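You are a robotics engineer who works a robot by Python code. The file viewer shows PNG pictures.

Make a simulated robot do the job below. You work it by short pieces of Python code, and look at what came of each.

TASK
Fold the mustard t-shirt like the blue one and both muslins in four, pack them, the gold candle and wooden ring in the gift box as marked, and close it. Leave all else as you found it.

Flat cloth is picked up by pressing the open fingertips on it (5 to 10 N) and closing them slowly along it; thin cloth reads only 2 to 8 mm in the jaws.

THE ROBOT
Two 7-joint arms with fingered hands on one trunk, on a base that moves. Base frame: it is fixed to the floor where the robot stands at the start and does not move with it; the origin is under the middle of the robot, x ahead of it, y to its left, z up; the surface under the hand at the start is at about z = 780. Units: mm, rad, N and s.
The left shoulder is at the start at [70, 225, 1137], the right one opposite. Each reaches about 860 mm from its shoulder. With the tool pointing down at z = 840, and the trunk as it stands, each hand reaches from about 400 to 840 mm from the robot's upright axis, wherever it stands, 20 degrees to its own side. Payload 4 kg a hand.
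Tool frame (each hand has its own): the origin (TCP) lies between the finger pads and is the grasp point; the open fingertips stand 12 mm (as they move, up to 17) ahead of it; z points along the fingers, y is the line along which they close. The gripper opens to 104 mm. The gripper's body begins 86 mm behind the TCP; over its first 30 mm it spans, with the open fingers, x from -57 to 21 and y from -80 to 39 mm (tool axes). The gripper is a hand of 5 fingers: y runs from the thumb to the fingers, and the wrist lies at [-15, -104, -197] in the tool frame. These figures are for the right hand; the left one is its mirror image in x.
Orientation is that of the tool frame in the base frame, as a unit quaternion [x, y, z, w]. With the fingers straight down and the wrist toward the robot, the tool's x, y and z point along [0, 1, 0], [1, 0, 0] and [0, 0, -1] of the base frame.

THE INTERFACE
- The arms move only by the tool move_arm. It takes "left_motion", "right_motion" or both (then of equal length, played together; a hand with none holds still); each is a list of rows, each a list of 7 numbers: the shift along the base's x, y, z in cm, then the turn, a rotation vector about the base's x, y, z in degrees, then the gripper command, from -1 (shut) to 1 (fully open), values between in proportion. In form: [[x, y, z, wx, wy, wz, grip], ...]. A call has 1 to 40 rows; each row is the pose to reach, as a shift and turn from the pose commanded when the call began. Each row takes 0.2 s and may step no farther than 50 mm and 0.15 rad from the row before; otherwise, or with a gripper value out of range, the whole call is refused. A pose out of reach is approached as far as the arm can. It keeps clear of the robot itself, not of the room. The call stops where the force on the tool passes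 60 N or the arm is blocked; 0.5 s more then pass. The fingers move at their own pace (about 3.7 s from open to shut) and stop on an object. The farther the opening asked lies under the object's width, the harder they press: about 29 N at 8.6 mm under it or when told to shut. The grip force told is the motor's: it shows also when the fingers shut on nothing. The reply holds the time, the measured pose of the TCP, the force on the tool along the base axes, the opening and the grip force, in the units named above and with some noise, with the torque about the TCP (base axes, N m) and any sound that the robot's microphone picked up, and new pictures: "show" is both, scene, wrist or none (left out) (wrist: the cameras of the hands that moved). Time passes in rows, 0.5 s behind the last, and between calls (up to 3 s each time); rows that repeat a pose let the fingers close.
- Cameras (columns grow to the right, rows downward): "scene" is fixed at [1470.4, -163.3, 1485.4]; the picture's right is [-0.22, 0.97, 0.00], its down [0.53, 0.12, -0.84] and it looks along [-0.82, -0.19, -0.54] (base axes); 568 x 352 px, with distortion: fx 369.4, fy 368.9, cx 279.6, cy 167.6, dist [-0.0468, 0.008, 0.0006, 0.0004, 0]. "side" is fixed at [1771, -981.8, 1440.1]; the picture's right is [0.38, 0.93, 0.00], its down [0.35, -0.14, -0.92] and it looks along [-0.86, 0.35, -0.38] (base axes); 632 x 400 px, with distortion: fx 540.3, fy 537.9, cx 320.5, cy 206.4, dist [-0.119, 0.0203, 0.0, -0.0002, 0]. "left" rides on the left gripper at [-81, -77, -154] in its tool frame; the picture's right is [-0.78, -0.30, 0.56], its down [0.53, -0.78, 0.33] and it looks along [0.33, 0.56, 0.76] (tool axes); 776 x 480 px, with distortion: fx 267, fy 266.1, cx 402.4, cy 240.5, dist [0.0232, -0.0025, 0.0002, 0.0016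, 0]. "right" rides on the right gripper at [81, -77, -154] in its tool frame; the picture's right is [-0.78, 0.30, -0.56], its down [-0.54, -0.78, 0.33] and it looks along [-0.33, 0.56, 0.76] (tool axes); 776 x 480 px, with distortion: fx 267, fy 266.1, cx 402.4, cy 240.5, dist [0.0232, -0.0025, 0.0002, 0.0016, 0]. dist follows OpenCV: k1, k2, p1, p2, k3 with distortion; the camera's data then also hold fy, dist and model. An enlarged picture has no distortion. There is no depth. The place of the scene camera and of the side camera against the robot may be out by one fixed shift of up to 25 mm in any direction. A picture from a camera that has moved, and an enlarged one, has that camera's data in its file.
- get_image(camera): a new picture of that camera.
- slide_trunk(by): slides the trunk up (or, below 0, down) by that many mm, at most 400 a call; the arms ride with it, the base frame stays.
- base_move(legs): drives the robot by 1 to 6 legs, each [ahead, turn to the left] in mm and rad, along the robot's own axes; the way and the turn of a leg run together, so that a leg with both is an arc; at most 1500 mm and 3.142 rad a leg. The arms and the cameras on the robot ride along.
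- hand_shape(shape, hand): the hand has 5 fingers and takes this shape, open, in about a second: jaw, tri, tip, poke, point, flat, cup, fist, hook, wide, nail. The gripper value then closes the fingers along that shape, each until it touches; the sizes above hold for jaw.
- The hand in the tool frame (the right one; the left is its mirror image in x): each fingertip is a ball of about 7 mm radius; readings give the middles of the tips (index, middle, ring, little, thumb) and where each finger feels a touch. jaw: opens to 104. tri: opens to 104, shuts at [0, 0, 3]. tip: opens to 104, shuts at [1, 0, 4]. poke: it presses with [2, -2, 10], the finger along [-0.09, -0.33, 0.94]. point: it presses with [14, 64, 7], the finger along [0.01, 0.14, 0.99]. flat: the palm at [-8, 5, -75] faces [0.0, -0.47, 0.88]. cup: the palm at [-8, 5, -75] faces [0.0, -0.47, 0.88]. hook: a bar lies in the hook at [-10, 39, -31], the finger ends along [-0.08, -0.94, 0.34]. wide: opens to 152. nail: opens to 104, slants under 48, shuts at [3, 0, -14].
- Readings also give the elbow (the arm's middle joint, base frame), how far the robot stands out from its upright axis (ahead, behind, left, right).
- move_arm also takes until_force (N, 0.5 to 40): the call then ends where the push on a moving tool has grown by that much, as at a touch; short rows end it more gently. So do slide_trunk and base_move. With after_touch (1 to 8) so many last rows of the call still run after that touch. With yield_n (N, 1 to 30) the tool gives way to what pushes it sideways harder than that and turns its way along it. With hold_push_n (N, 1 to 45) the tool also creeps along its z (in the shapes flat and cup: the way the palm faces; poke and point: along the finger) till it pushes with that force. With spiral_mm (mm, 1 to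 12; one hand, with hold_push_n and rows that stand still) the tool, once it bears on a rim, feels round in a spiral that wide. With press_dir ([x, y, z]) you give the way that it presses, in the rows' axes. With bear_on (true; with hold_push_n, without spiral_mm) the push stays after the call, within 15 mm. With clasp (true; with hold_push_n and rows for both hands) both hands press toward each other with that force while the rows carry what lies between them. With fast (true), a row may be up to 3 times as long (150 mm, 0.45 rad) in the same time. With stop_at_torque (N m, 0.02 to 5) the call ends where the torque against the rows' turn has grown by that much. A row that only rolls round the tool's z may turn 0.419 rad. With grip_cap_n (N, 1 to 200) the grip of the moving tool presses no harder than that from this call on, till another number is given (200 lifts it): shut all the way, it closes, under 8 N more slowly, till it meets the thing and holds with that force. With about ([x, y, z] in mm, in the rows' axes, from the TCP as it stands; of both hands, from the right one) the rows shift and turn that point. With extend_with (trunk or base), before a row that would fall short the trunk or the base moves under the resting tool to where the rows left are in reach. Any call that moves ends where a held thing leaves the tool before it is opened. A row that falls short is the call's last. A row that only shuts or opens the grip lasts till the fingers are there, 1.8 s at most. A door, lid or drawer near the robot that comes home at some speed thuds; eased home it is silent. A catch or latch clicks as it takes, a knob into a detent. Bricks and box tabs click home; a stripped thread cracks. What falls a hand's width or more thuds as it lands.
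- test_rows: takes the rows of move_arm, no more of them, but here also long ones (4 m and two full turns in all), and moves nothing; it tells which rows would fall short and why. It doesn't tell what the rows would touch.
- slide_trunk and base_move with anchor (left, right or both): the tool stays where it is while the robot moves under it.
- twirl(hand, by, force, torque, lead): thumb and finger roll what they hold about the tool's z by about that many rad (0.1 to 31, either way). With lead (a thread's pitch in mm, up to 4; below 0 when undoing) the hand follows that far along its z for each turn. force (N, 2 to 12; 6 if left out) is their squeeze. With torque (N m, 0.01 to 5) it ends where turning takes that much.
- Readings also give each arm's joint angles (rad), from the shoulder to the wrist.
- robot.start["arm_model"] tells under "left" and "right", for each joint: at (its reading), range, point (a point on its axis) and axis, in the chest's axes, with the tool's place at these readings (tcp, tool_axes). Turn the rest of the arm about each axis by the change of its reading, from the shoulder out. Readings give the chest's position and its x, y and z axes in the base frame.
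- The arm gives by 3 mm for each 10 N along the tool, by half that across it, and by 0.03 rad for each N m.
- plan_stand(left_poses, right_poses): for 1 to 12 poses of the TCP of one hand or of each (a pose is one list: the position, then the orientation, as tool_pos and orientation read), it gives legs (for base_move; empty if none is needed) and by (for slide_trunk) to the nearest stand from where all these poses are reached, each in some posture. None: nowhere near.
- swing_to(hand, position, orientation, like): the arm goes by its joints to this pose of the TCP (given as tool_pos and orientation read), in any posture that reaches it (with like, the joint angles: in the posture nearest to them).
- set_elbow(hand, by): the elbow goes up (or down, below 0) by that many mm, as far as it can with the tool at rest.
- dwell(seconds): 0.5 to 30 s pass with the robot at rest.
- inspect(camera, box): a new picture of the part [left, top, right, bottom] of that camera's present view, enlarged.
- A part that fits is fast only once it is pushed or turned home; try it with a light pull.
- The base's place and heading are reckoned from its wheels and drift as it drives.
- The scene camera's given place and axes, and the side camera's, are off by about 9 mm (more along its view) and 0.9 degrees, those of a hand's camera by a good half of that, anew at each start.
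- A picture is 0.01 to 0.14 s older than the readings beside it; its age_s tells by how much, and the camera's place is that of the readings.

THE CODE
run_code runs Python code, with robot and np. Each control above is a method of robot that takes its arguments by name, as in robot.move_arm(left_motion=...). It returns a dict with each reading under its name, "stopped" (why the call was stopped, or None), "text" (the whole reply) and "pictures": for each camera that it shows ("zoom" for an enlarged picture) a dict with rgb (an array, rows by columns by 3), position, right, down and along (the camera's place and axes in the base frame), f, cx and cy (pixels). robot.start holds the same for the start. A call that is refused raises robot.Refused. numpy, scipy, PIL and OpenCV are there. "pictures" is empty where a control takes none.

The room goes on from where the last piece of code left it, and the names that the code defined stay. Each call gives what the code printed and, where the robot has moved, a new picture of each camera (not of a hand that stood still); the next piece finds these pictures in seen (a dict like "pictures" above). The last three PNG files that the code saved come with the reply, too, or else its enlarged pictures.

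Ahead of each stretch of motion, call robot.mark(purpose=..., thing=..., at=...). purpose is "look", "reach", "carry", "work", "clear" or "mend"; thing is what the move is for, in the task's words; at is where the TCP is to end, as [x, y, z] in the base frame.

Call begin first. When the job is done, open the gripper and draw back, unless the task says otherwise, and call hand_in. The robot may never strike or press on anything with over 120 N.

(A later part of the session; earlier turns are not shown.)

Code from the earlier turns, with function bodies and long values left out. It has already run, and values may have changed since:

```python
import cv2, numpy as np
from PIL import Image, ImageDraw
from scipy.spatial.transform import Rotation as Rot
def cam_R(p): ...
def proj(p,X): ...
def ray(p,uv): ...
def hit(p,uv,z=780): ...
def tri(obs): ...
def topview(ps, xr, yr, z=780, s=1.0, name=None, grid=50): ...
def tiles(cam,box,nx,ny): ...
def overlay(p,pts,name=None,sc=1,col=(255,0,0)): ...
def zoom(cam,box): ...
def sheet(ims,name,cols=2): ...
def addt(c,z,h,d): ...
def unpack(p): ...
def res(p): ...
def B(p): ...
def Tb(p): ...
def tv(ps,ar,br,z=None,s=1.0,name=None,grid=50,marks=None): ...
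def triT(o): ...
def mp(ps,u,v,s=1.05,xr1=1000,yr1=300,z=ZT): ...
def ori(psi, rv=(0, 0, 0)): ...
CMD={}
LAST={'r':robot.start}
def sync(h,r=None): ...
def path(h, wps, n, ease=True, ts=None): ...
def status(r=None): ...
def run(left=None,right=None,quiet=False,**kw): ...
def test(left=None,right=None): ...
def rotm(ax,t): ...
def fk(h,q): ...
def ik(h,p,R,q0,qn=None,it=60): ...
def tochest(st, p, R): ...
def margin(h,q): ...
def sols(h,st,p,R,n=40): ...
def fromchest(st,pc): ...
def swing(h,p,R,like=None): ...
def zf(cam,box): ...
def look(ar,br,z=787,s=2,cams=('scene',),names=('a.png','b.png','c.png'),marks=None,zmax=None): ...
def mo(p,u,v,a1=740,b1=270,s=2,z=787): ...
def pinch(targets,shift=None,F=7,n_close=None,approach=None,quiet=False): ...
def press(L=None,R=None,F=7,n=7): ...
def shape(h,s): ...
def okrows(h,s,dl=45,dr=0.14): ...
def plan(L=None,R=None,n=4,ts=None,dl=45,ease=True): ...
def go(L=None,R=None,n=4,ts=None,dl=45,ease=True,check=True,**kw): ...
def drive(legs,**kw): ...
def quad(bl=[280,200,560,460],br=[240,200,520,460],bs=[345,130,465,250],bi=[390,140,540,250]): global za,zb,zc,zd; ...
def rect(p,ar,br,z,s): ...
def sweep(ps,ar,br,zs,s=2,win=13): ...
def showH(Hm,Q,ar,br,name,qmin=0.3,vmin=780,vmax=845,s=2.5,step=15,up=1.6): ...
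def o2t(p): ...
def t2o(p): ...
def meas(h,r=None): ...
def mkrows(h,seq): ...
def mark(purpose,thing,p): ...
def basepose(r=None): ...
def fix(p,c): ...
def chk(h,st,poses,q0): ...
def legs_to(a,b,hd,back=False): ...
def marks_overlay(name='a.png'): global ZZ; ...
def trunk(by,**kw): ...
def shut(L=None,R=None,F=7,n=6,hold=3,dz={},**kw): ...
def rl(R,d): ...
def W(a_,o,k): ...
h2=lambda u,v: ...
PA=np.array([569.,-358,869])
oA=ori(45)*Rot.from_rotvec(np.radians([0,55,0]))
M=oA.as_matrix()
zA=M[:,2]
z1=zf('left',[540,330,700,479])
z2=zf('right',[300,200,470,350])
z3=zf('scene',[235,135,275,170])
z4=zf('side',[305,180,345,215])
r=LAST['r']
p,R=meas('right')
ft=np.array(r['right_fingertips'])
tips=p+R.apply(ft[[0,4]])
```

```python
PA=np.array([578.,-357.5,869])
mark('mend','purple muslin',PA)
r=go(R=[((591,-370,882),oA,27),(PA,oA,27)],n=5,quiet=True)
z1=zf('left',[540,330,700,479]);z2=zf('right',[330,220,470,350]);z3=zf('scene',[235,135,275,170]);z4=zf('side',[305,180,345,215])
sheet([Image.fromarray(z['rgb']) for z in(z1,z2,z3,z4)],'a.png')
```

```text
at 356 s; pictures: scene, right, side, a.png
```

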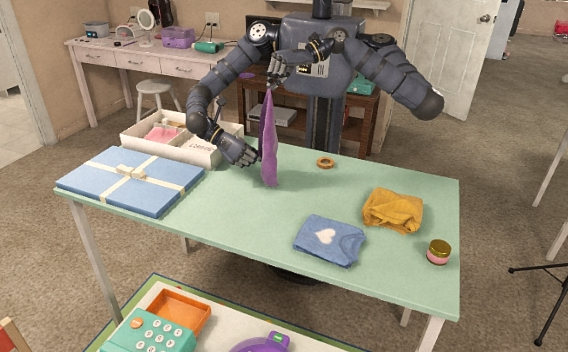

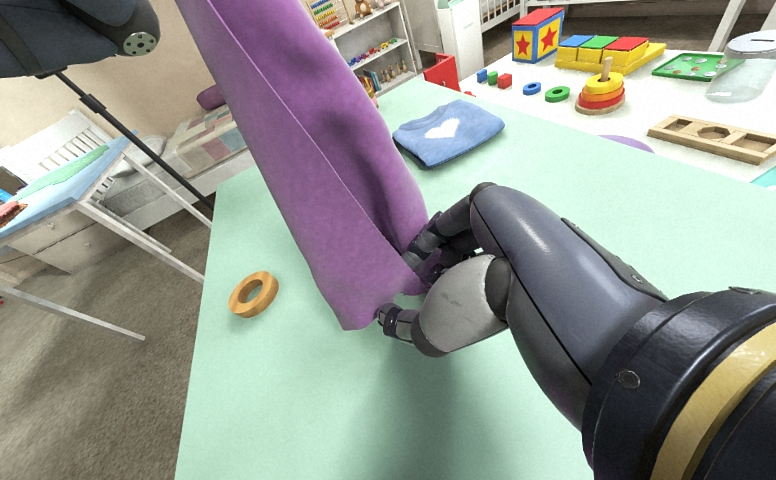

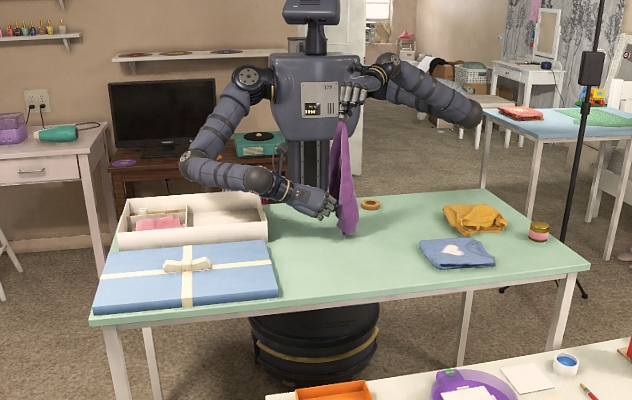

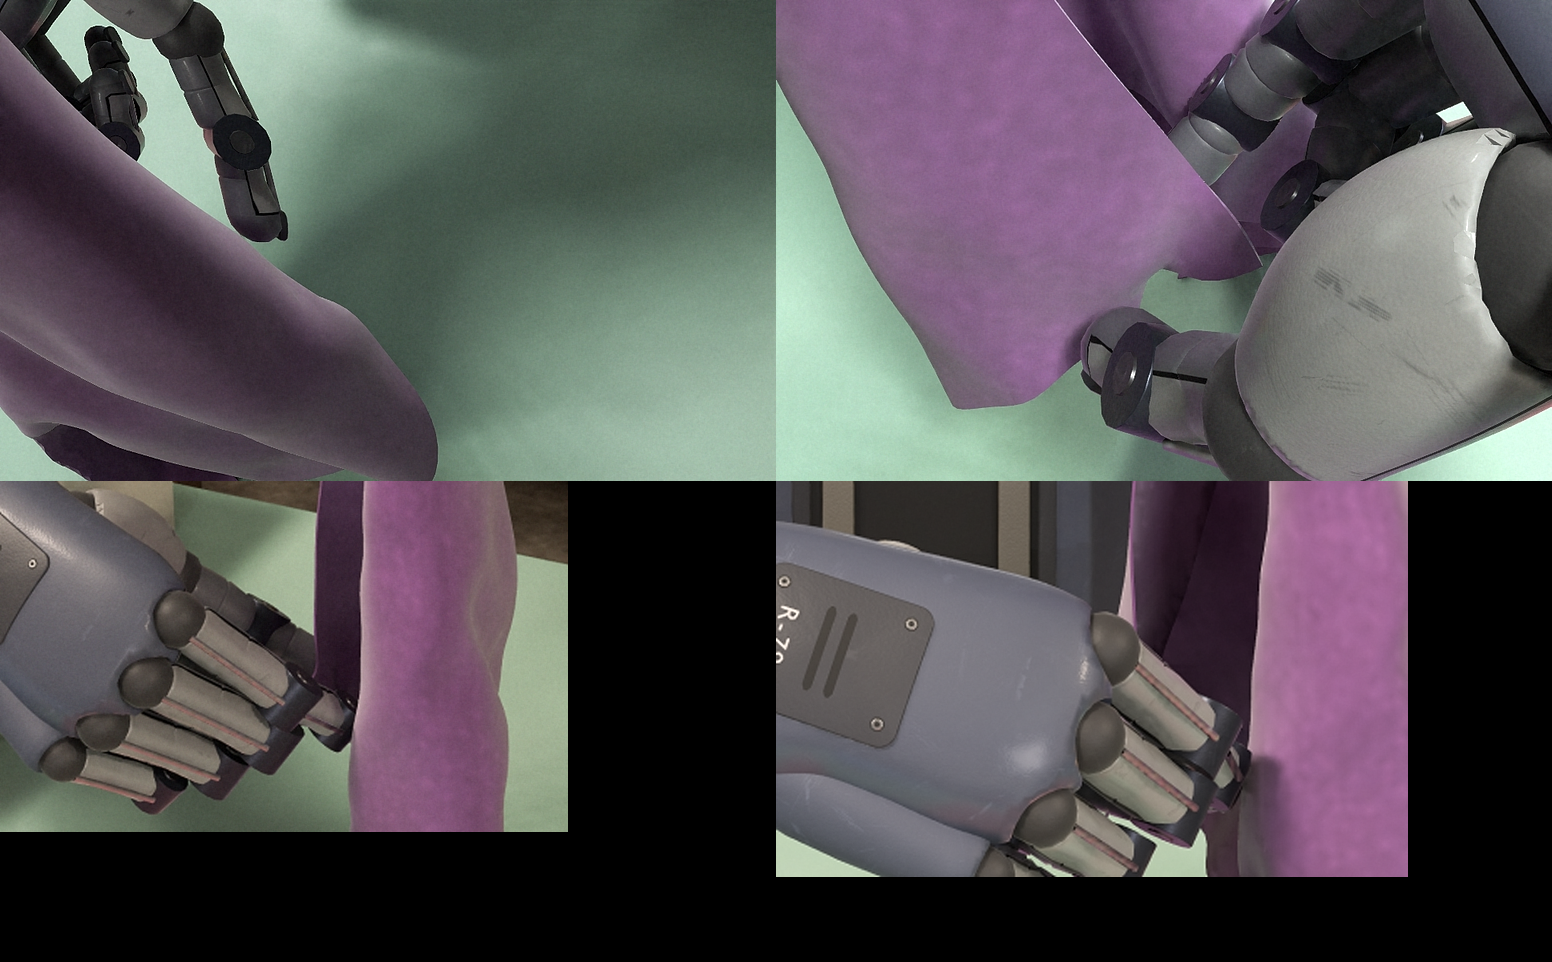

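```python
p=PA+[1,-0.5,3]
r=go(R=[(p,oA,0),(p,oA,0)],n=8,ts=[5,8],ease=False,grip_cap_n=14)
z1=zf('left',[540,330,700,479]);z2=zf('right',[330,220,470,350]);z3=zf('scene',[235,135,275,170]);z4=zf('side',[305,180,345,215])
sheet([Image.fromarray(z['rgb']) for z in(z1,z2,z3,z4)],'a.png')
```

```text
t 358.7 stopped: None
left [ 574.9 -319.8 1110.5] y [ 0.56 -0.66  0.5 ] z [ 0.32 -0.39 -0.87] F [ 1.   0.4 -0.9] open 0.0 grip 14.3 err [-0.1  0.2  0.5] elb [ 440.  104. 1076.]
right [ 578.7 -358.   871.8] y [0.71 0.71 0.  ] z [-0.58  0.58 -0.58] F [1.  3.1 1.5] open 5.6 grip 14.1 err [-0.3 -0.  -0.2] elb [ 362. -713.  938.]
at 359 s; pictures: scene, right, side, a.png
```

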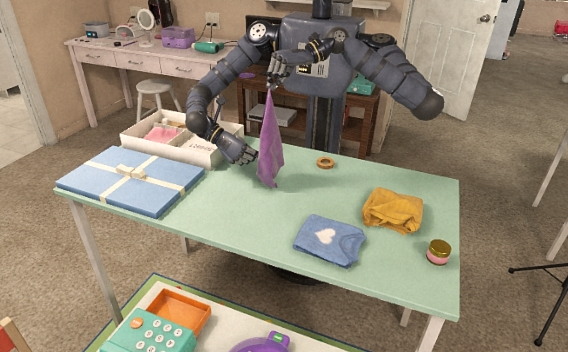

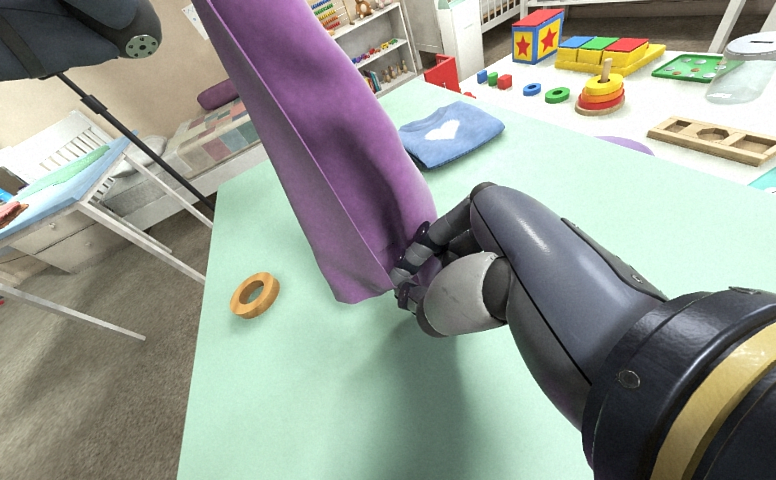

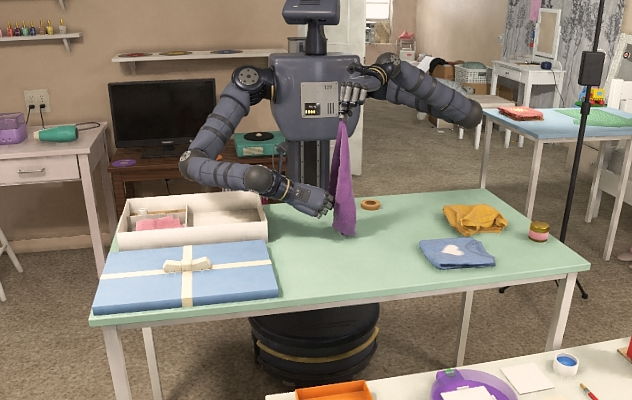

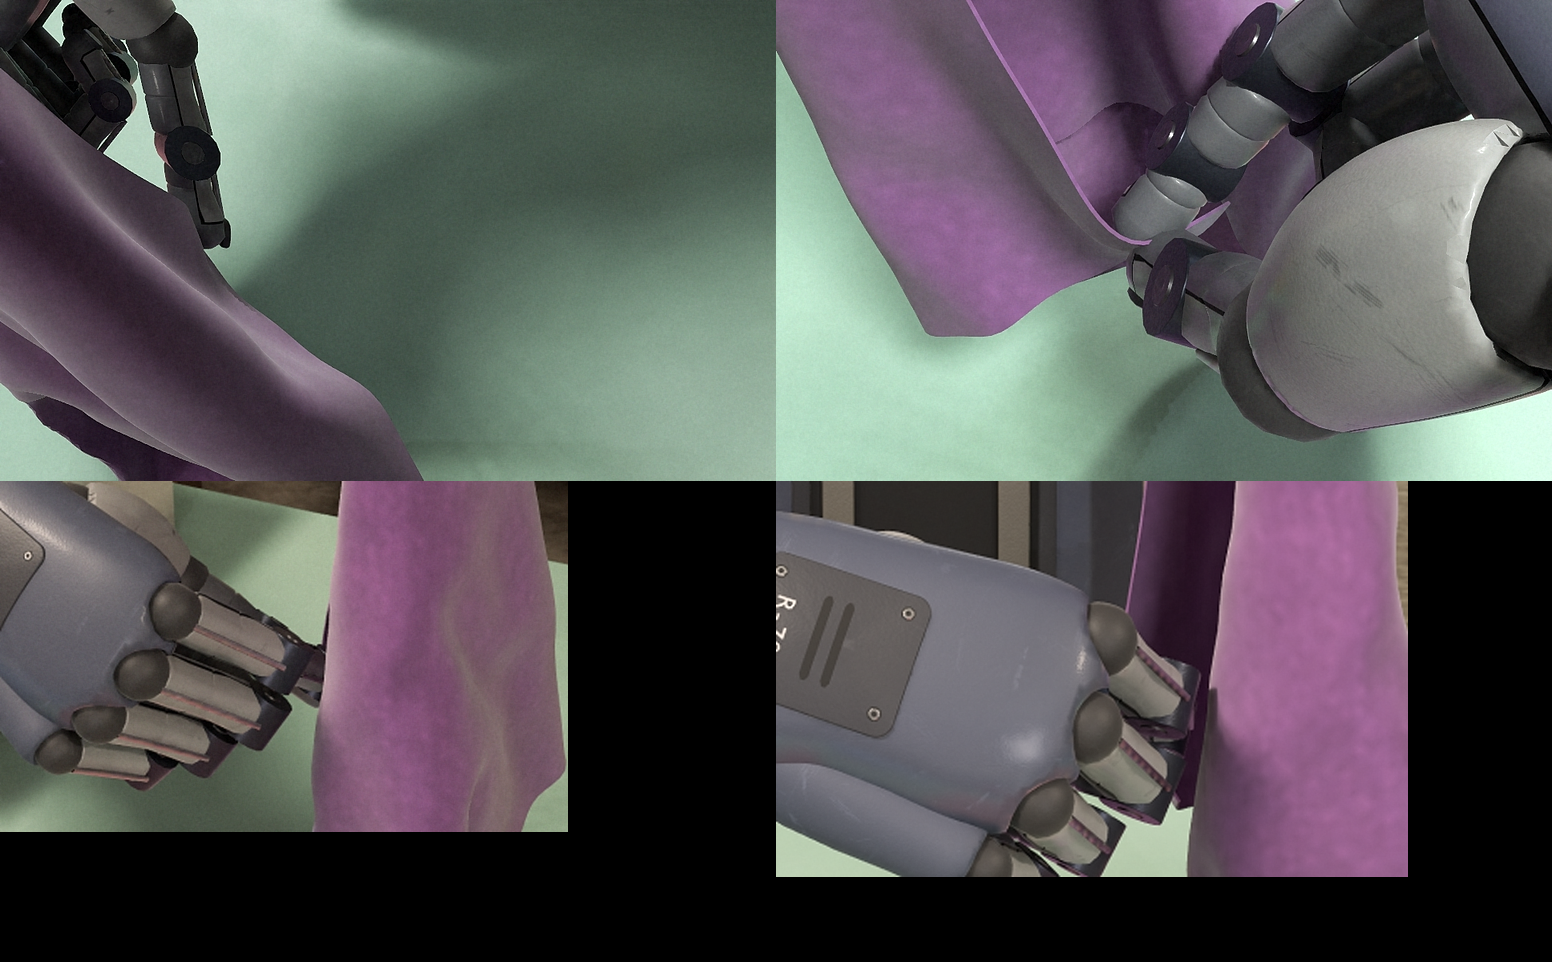

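```python
mark('mend','purple muslin',(560,-448,1062))
WL=[];WR=[]
c0=np.array([577.,-339,991]);c1=np.array([560.,-332,1064])
for s in (0.25,0.5,0.75,1.0):
    ph=np.radians(9+81*s);c=c0+(c1-c0)*s;d=np.array([0,np.sin(ph),np.cos(ph)])*116
    WL.append((c+d,ori(-50+15*s)*Rot.from_rotvec(np.radians([-30+20*s,0,0])),0))
    WR.append((c-d,ori(45-25*s)*Rot.from_rotvec(np.radians([0,55*(1-s),0])),0))
r=go(WL,WR,n=14,ts=[1,2,3,4])
z1=zf('left',[350,50,776,479]);z2=zf('right',[0,50,450,479]);z3=zf('scene',[200,70,340,200]);z4=zf('side',[265,120,405,260])
sheet([Image.fromarray(z['rgb']) for z in(z1,z2,z3,z4)],'a.png')
```

```text
t 362.5 stopped: None
left [ 560.  -215.6 1064. ] y [ 0.8  -0.57  0.17] z [ 0.14 -0.1  -0.99] F [ 0.1 -0.4 -1.3] open 0.0 grip 14.0 err [0.  0.4 0. ] elb [ 409.  148. 1100.]
right [ 559.2 -448.  1064.3] y [0.94 0.35 0.  ] z [ 0.  0. -1.] F [-0.   2.   0.4] open 5.0 grip 13.9 err [-0.8 -0.   0.3] elb [ 407. -758. 1102.]
at 363 s; pictures: scene, right, left, side, a.png
```

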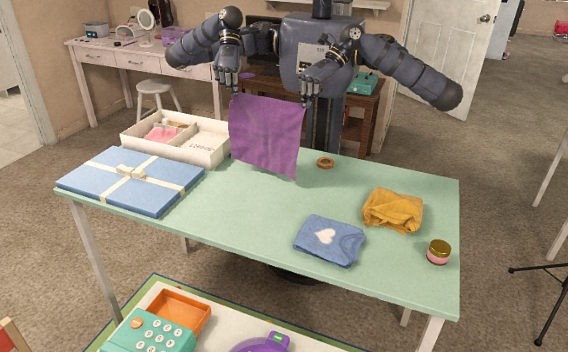

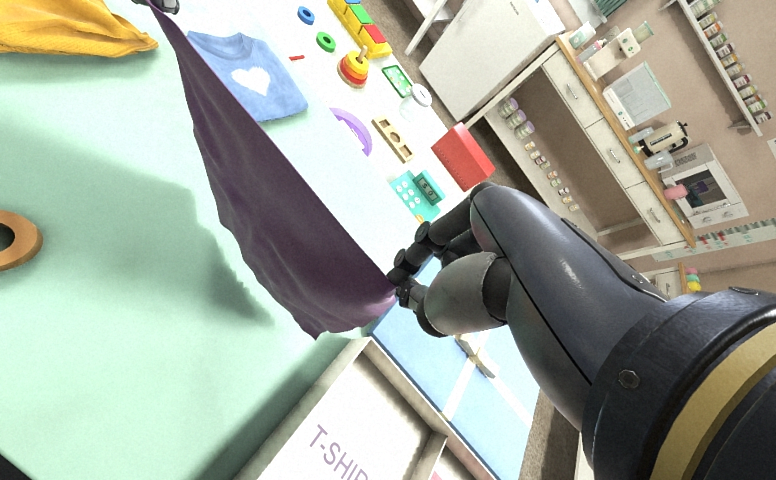

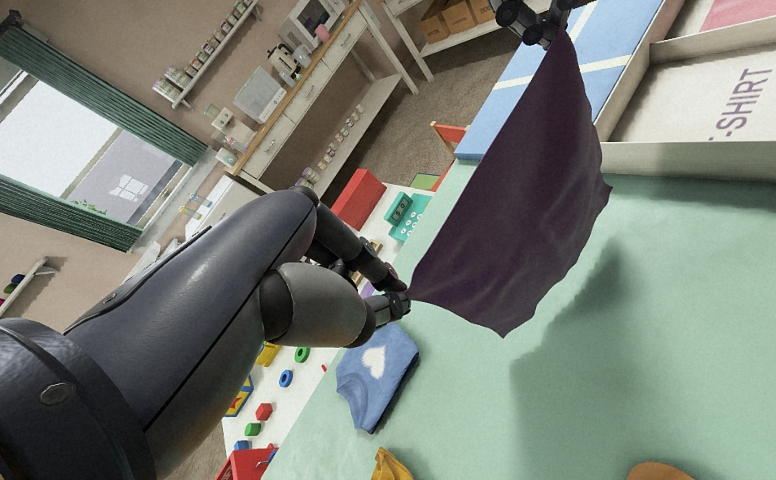

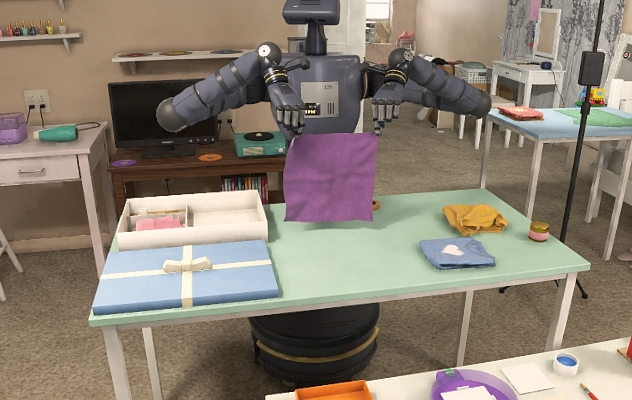

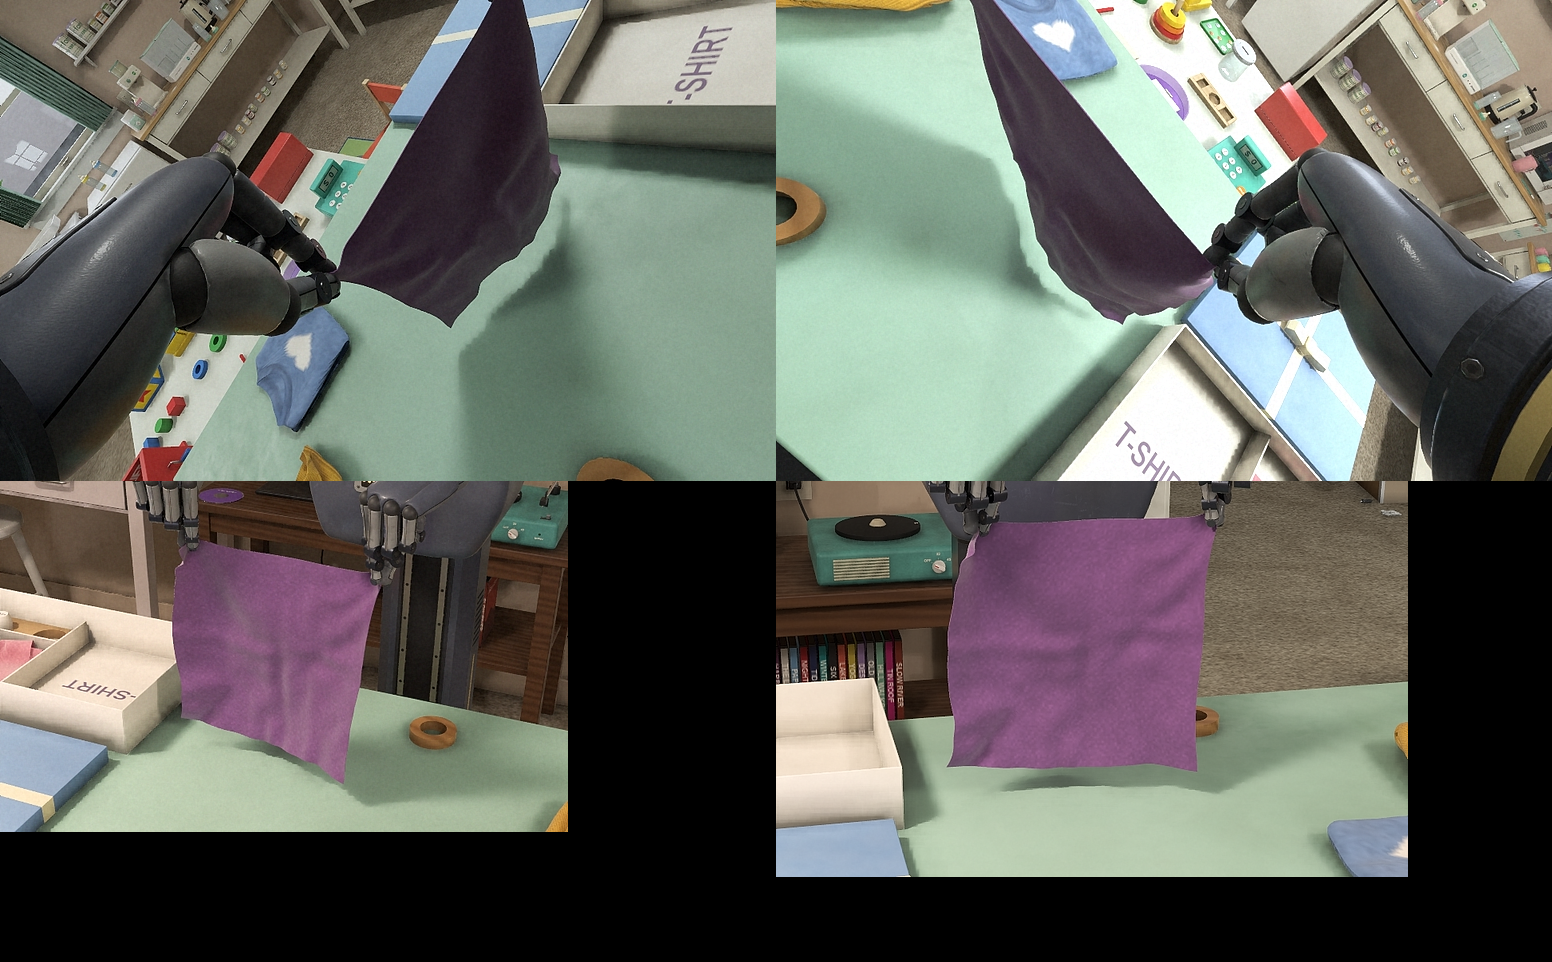

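```python
print('BR',triT([(z3,(182,717-481)),(z4,(947-776,766-481))]))
print('BL',triT([(z3,(343,784-481)),(z4,(1197-776,771-481))]))
print('top mid',triT([(z3,(280,560-481)),(z4,(1098-776,519-481))]))
z1=zf('left',[350,250,450,340]);z2=zf('right',[350,250,450,340]);z3=zf('side',[280,122,310,150]);z4=zf('side',[362,120,392,148])
sheet([Image.fromarray(z['rgb']) for z in(z1,z2,z3,z4)],'a.png')
```

```text
BR (array([ 544.4, -475.1,  819.7]), [array([-0. , -0.3]), array([0.1, 0.4])])
BL (array([ 599.5, -233.3,  816.5]), [array([-0. , -0.2]), array([0.1, 0.2])])
top mid (array([ 561.5, -328.9, 1066.1]), [array([-0.2, -1.5]), array([0.5, 1.7])])
at 365 s; pictures: a.png
```

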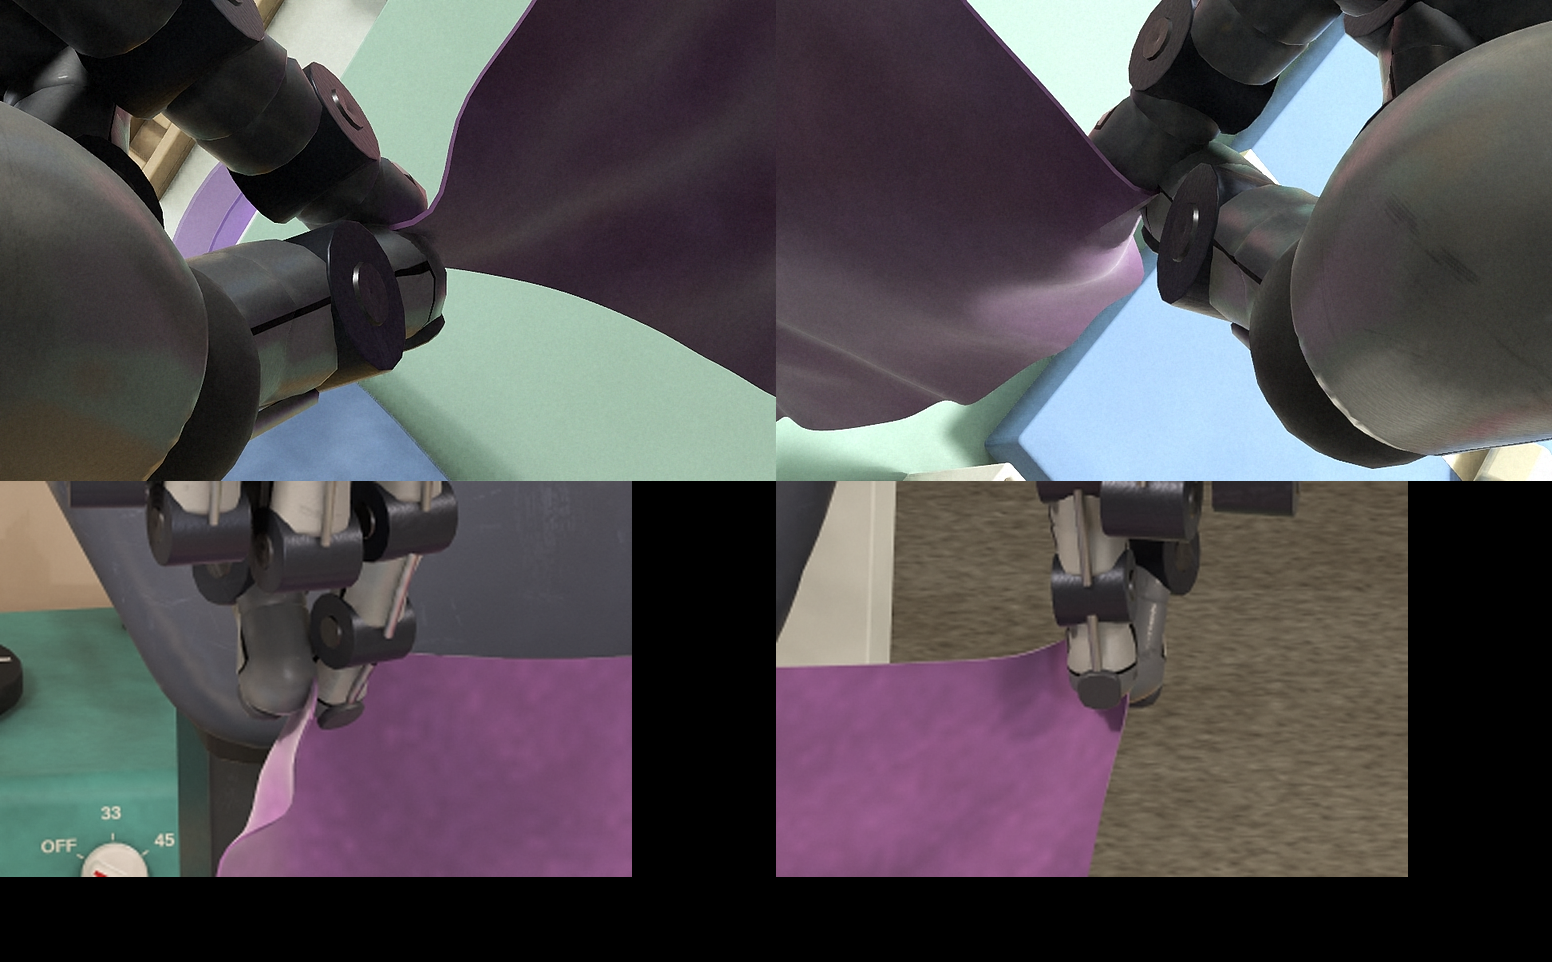

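```python
mark('mend','purple muslin',(770,-455,918))
def W(b,o): return [((585,b,1028),o,0),((680,b,975),o,0),((775,b,918),o,0)]
r=go(W(-223,ori(-28)),W(-457,ori(15)),n=18,ts=[1.3,3.5,6])
o=look((560,800),(-500,-190),z=783,s=3,cams=('left','right'),names=('a.png','b.png'))
z3=zf('side',[265,170,405,275]);Image.fromarray(z3['rgb']).save('c.png')
```

```text
t 369.5 stopped: None
left [ 774.5 -223.3  918.2] y [ 0.88 -0.47  0.  ] z [ 0.  0. -1.] F [-1.7  0.3 -0.5] open 0.0 grip 14.3 err [-0.5 -0.3  0.2] elb [ 467.   49. 1059.]
right [ 774.5 -456.6  918.1] y [0.97 0.26 0.  ] z [-0.  0. -1.] F [1.2 3.2 0.8] open 5.0 grip 13.7 err [-0.5  0.4  0.1] elb [ 443. -690. 1044.]
at 370 s; pictures: scene, right, left, side, a.png, b.png, c.png
```

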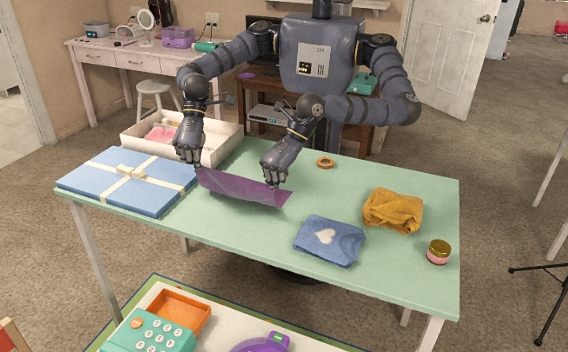

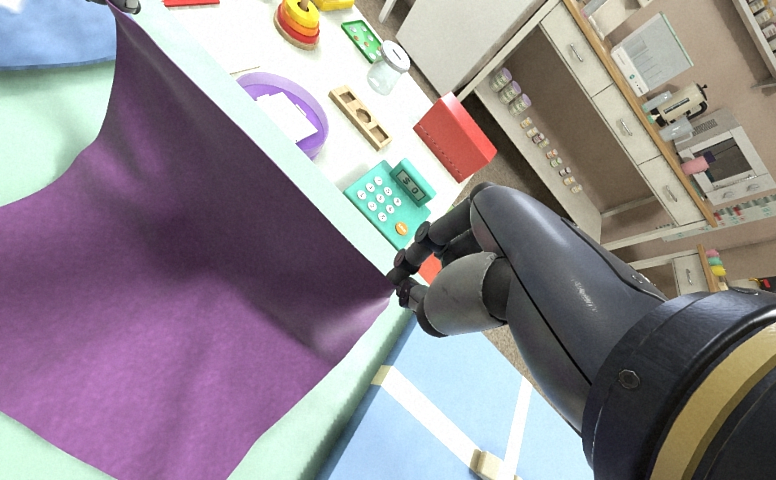

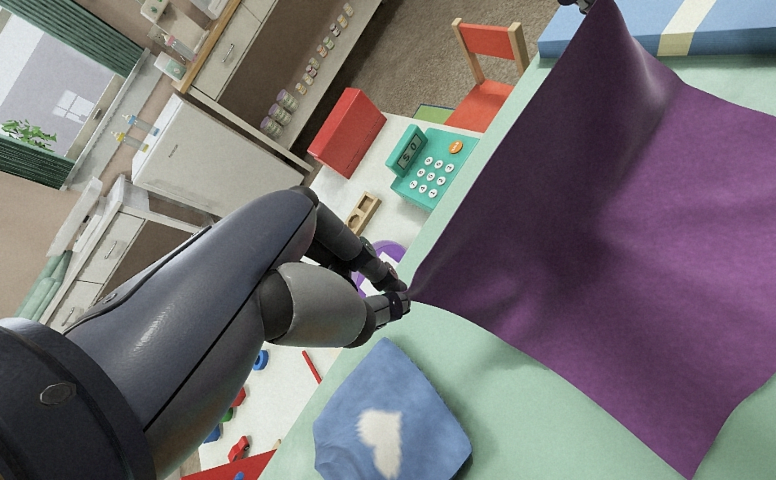

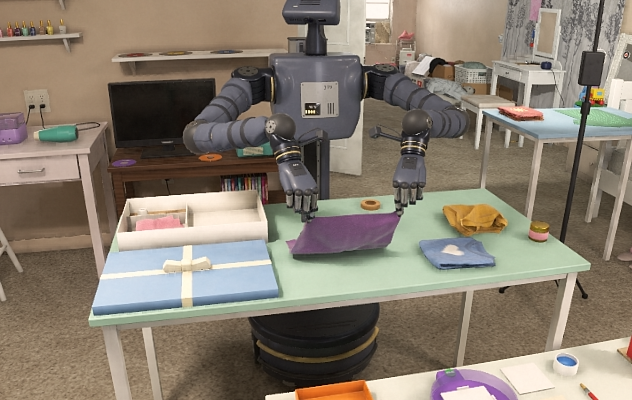

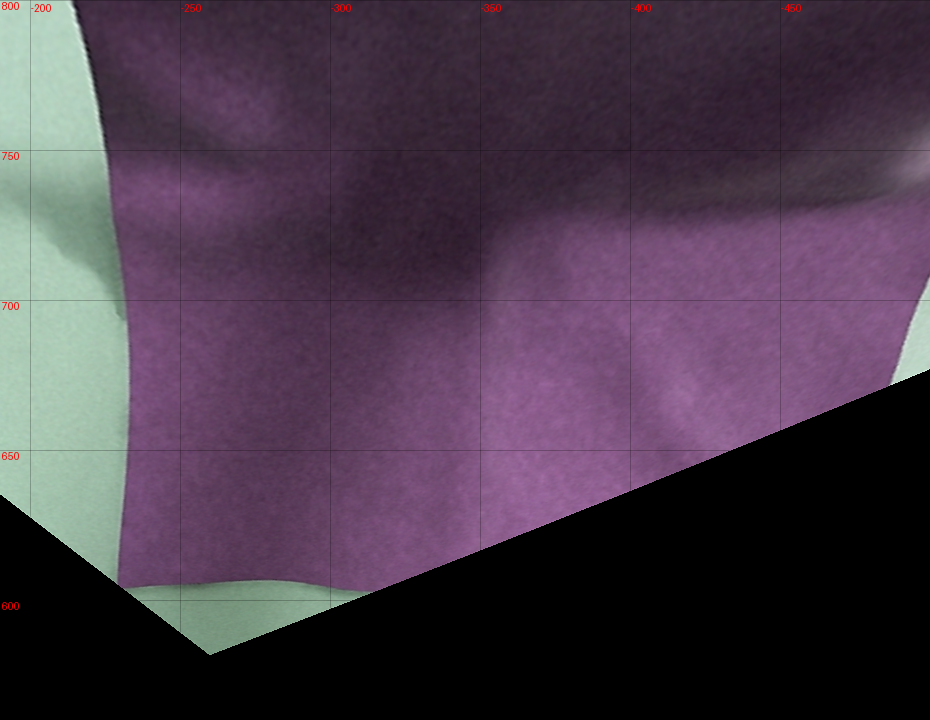

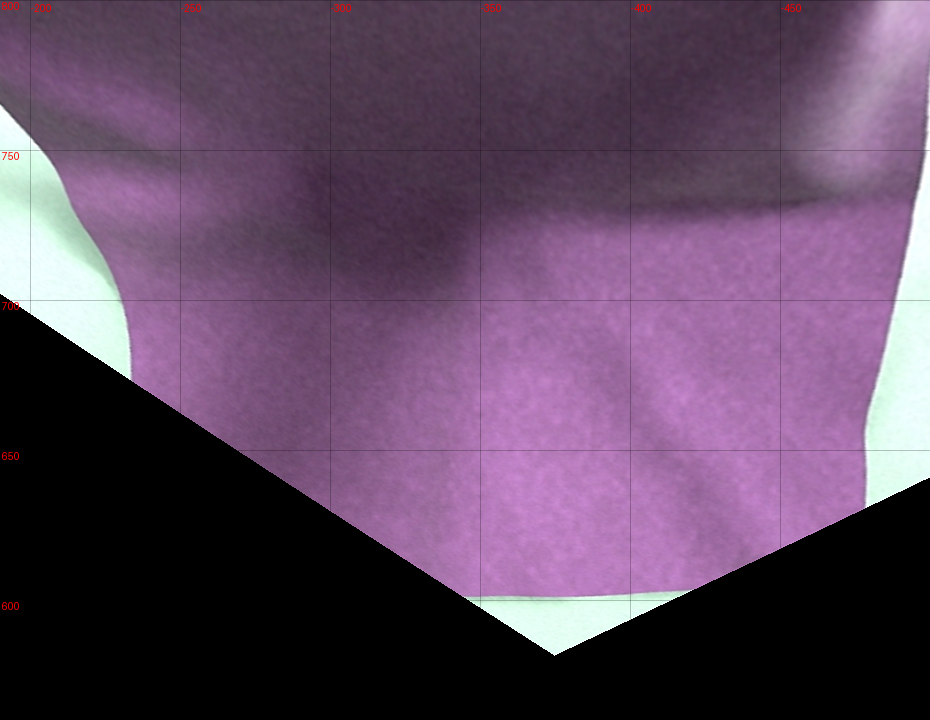

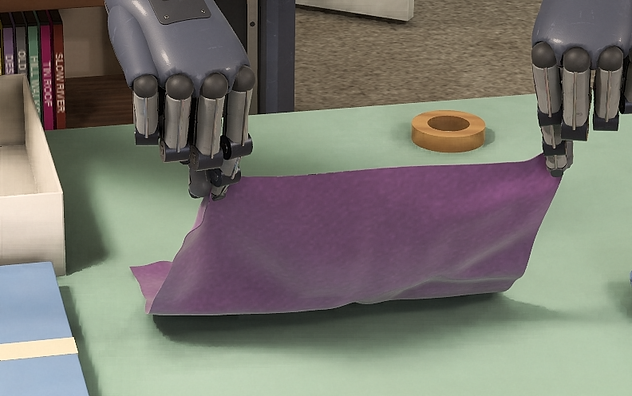

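```python
mark('mend','purple muslin',(616,-468,804))
def W(b0,b1,psi): return [((735,b0+(b1-b0)*.3,903),ori(psi,(0,-6,0)),0),((675,b0+(b1-b0)*.8,866),ori(psi*.85,(0,-16,0)),0),((634,b1,828),ori(psi*.7,(0,-24,0)),0),((617,b1,804),ori(psi*.7,(0,-28,0)),0)]
r=go(W(-223,-233,-26),W(-457,-468,16),n=16,ts=[1.3,3,4.7,6])
quad(bl=[330,150,600,400],br=[200,150,470,400],bs=[200,145,310,215],bi=[275,205,395,270])
o=look((560,780),(-500,-190),z=785,s=3,cams=('left','right'),names=('b.png','c.png'))
```

```text
t 373.2 stopped: None
left [ 616.8 -233.5  804.5] y [ 0.84 -0.31  0.44] z [ 0.46 -0.   -0.89] F [-0.6 -0.5  0.2] open 0.0 grip 13.6 err [-0.2 -0.5  0.5] elb [355. 112. 940.]
right [ 616.7 -467.7  804.2] y [0.87 0.2  0.46] z [ 0.47 -0.   -0.88] F [1.1 1.8 0.9] open 4.8 grip 14.3 err [-0.3  0.3  0.2] elb [ 291. -776.  953.]
at 373 s; pictures: scene, right, left, side, a.png, b.png, c.png
```

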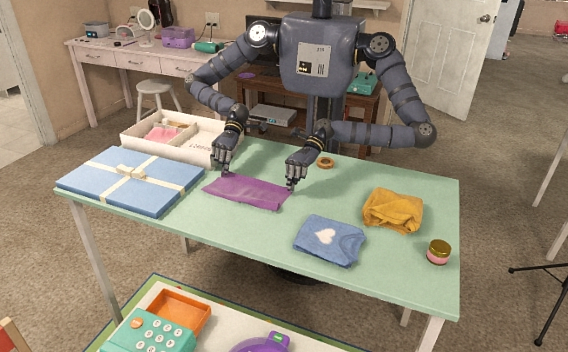

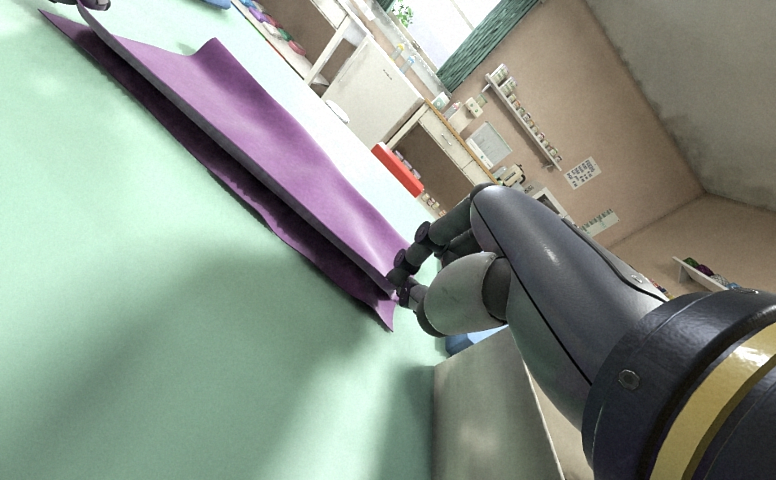

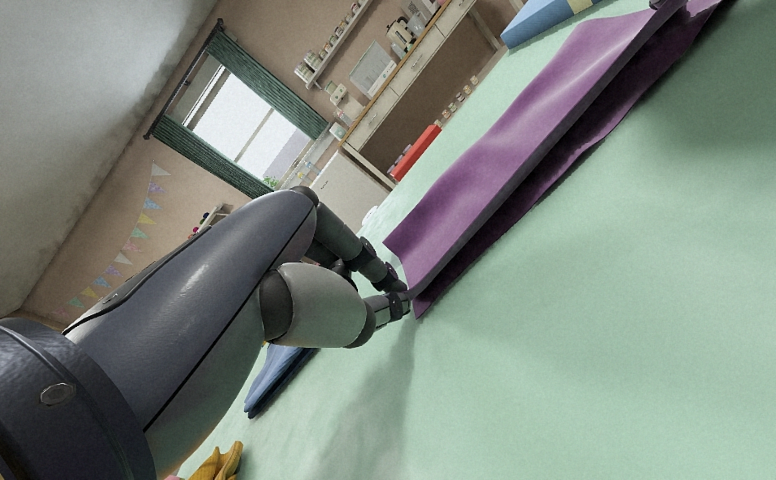

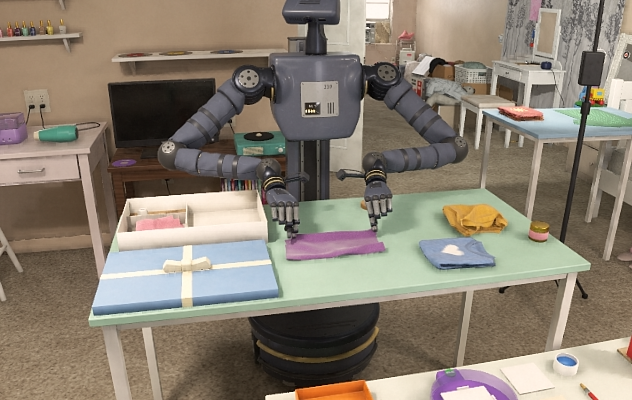

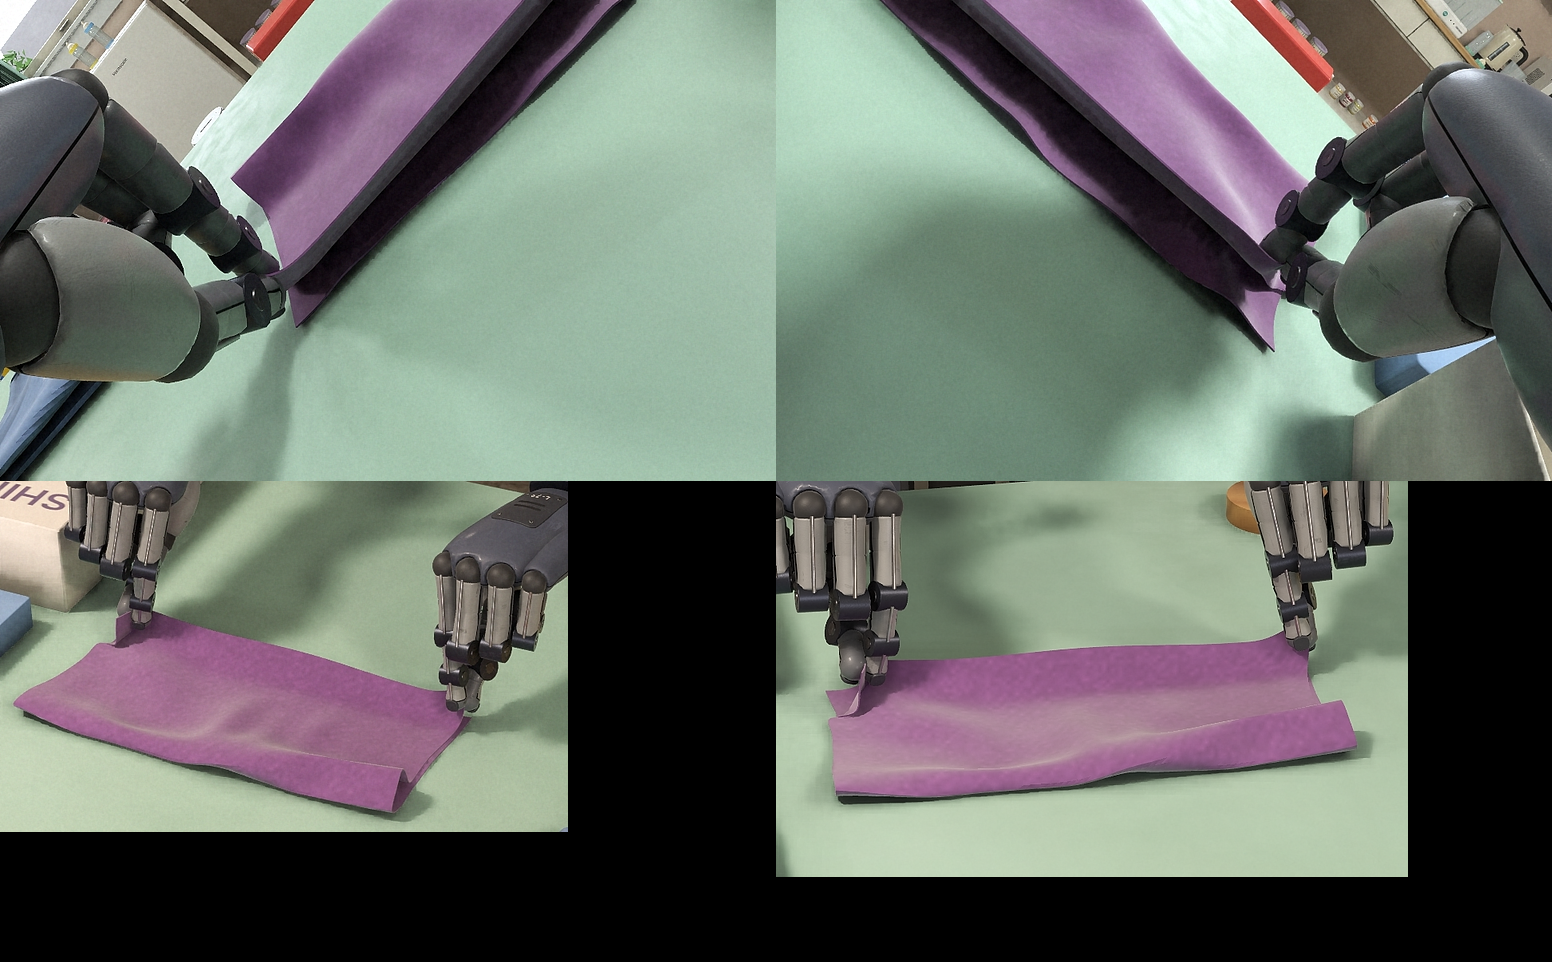

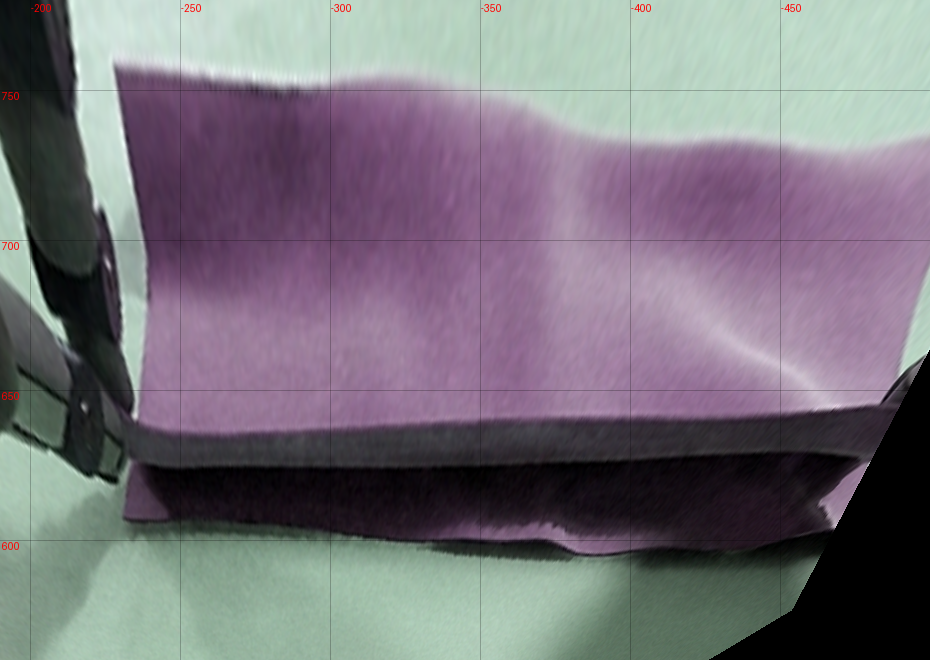

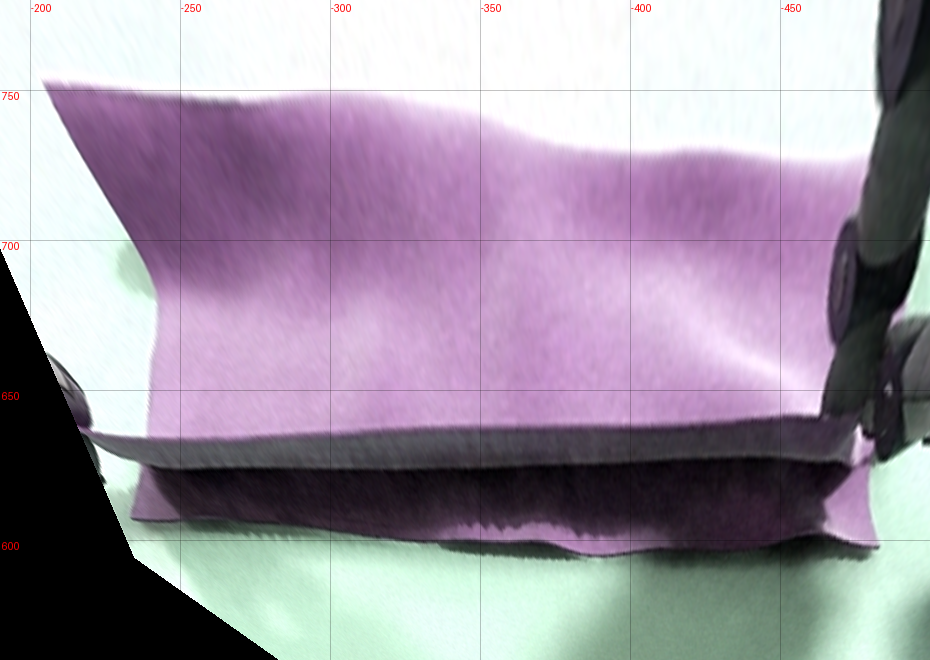

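```python
mark('mend','purple muslin',(620,-310,865))
ol=CMD['left'][1];orr=CMD['right'][1]
r=go([((616,-233,803),ol,18),((614,-233,804),ol,22),((598,-228,832),ol,26)],[((610,-470,803),orr,18),((608,-470,804),orr,22),((592,-472,832),orr,26)],n=7,ts=[2.5,4,7],quiet=True,ease=False)
oL=ori(-89,(0,-24,0));oR=ori(91,(0,10,0))
r=go([((598,-245,866),ori(-45,(0,-24,0)),32),((616,-305,865),oL,40)],[((620,-470,875),ori(42,(0,-10,0)),32),((705,-415,865),oR,40)],n=11,ts=[1.2,3])
o=look((560,780),(-520,-190),z=785,s=3,cams=('left','right','scene'),names=('a.png','b.png','c.png'))
```

```text
t 379.0 stopped: None
left [ 616.5 -304.   865.5] y [ 0.02 -1.    0.01] z [ 0.4  -0.   -0.91] F [-0.3  0.4  0.2] open 37.9 grip 0.2 err [0.5 1.  0.5] elb [ 451.   92. 1095.]
right [ 704.7 -414.7  865.3] y [-0.02  1.    0.  ] z [-0.17 -0.   -0.99] F [0.4 4.1 0.8] open 38.9 grip 0.1 err [-0.3  0.3  0.3] elb [ 469. -641. 1058.]
at 379 s; pictures: scene, right, left, side, a.png, b.png, c.png
```

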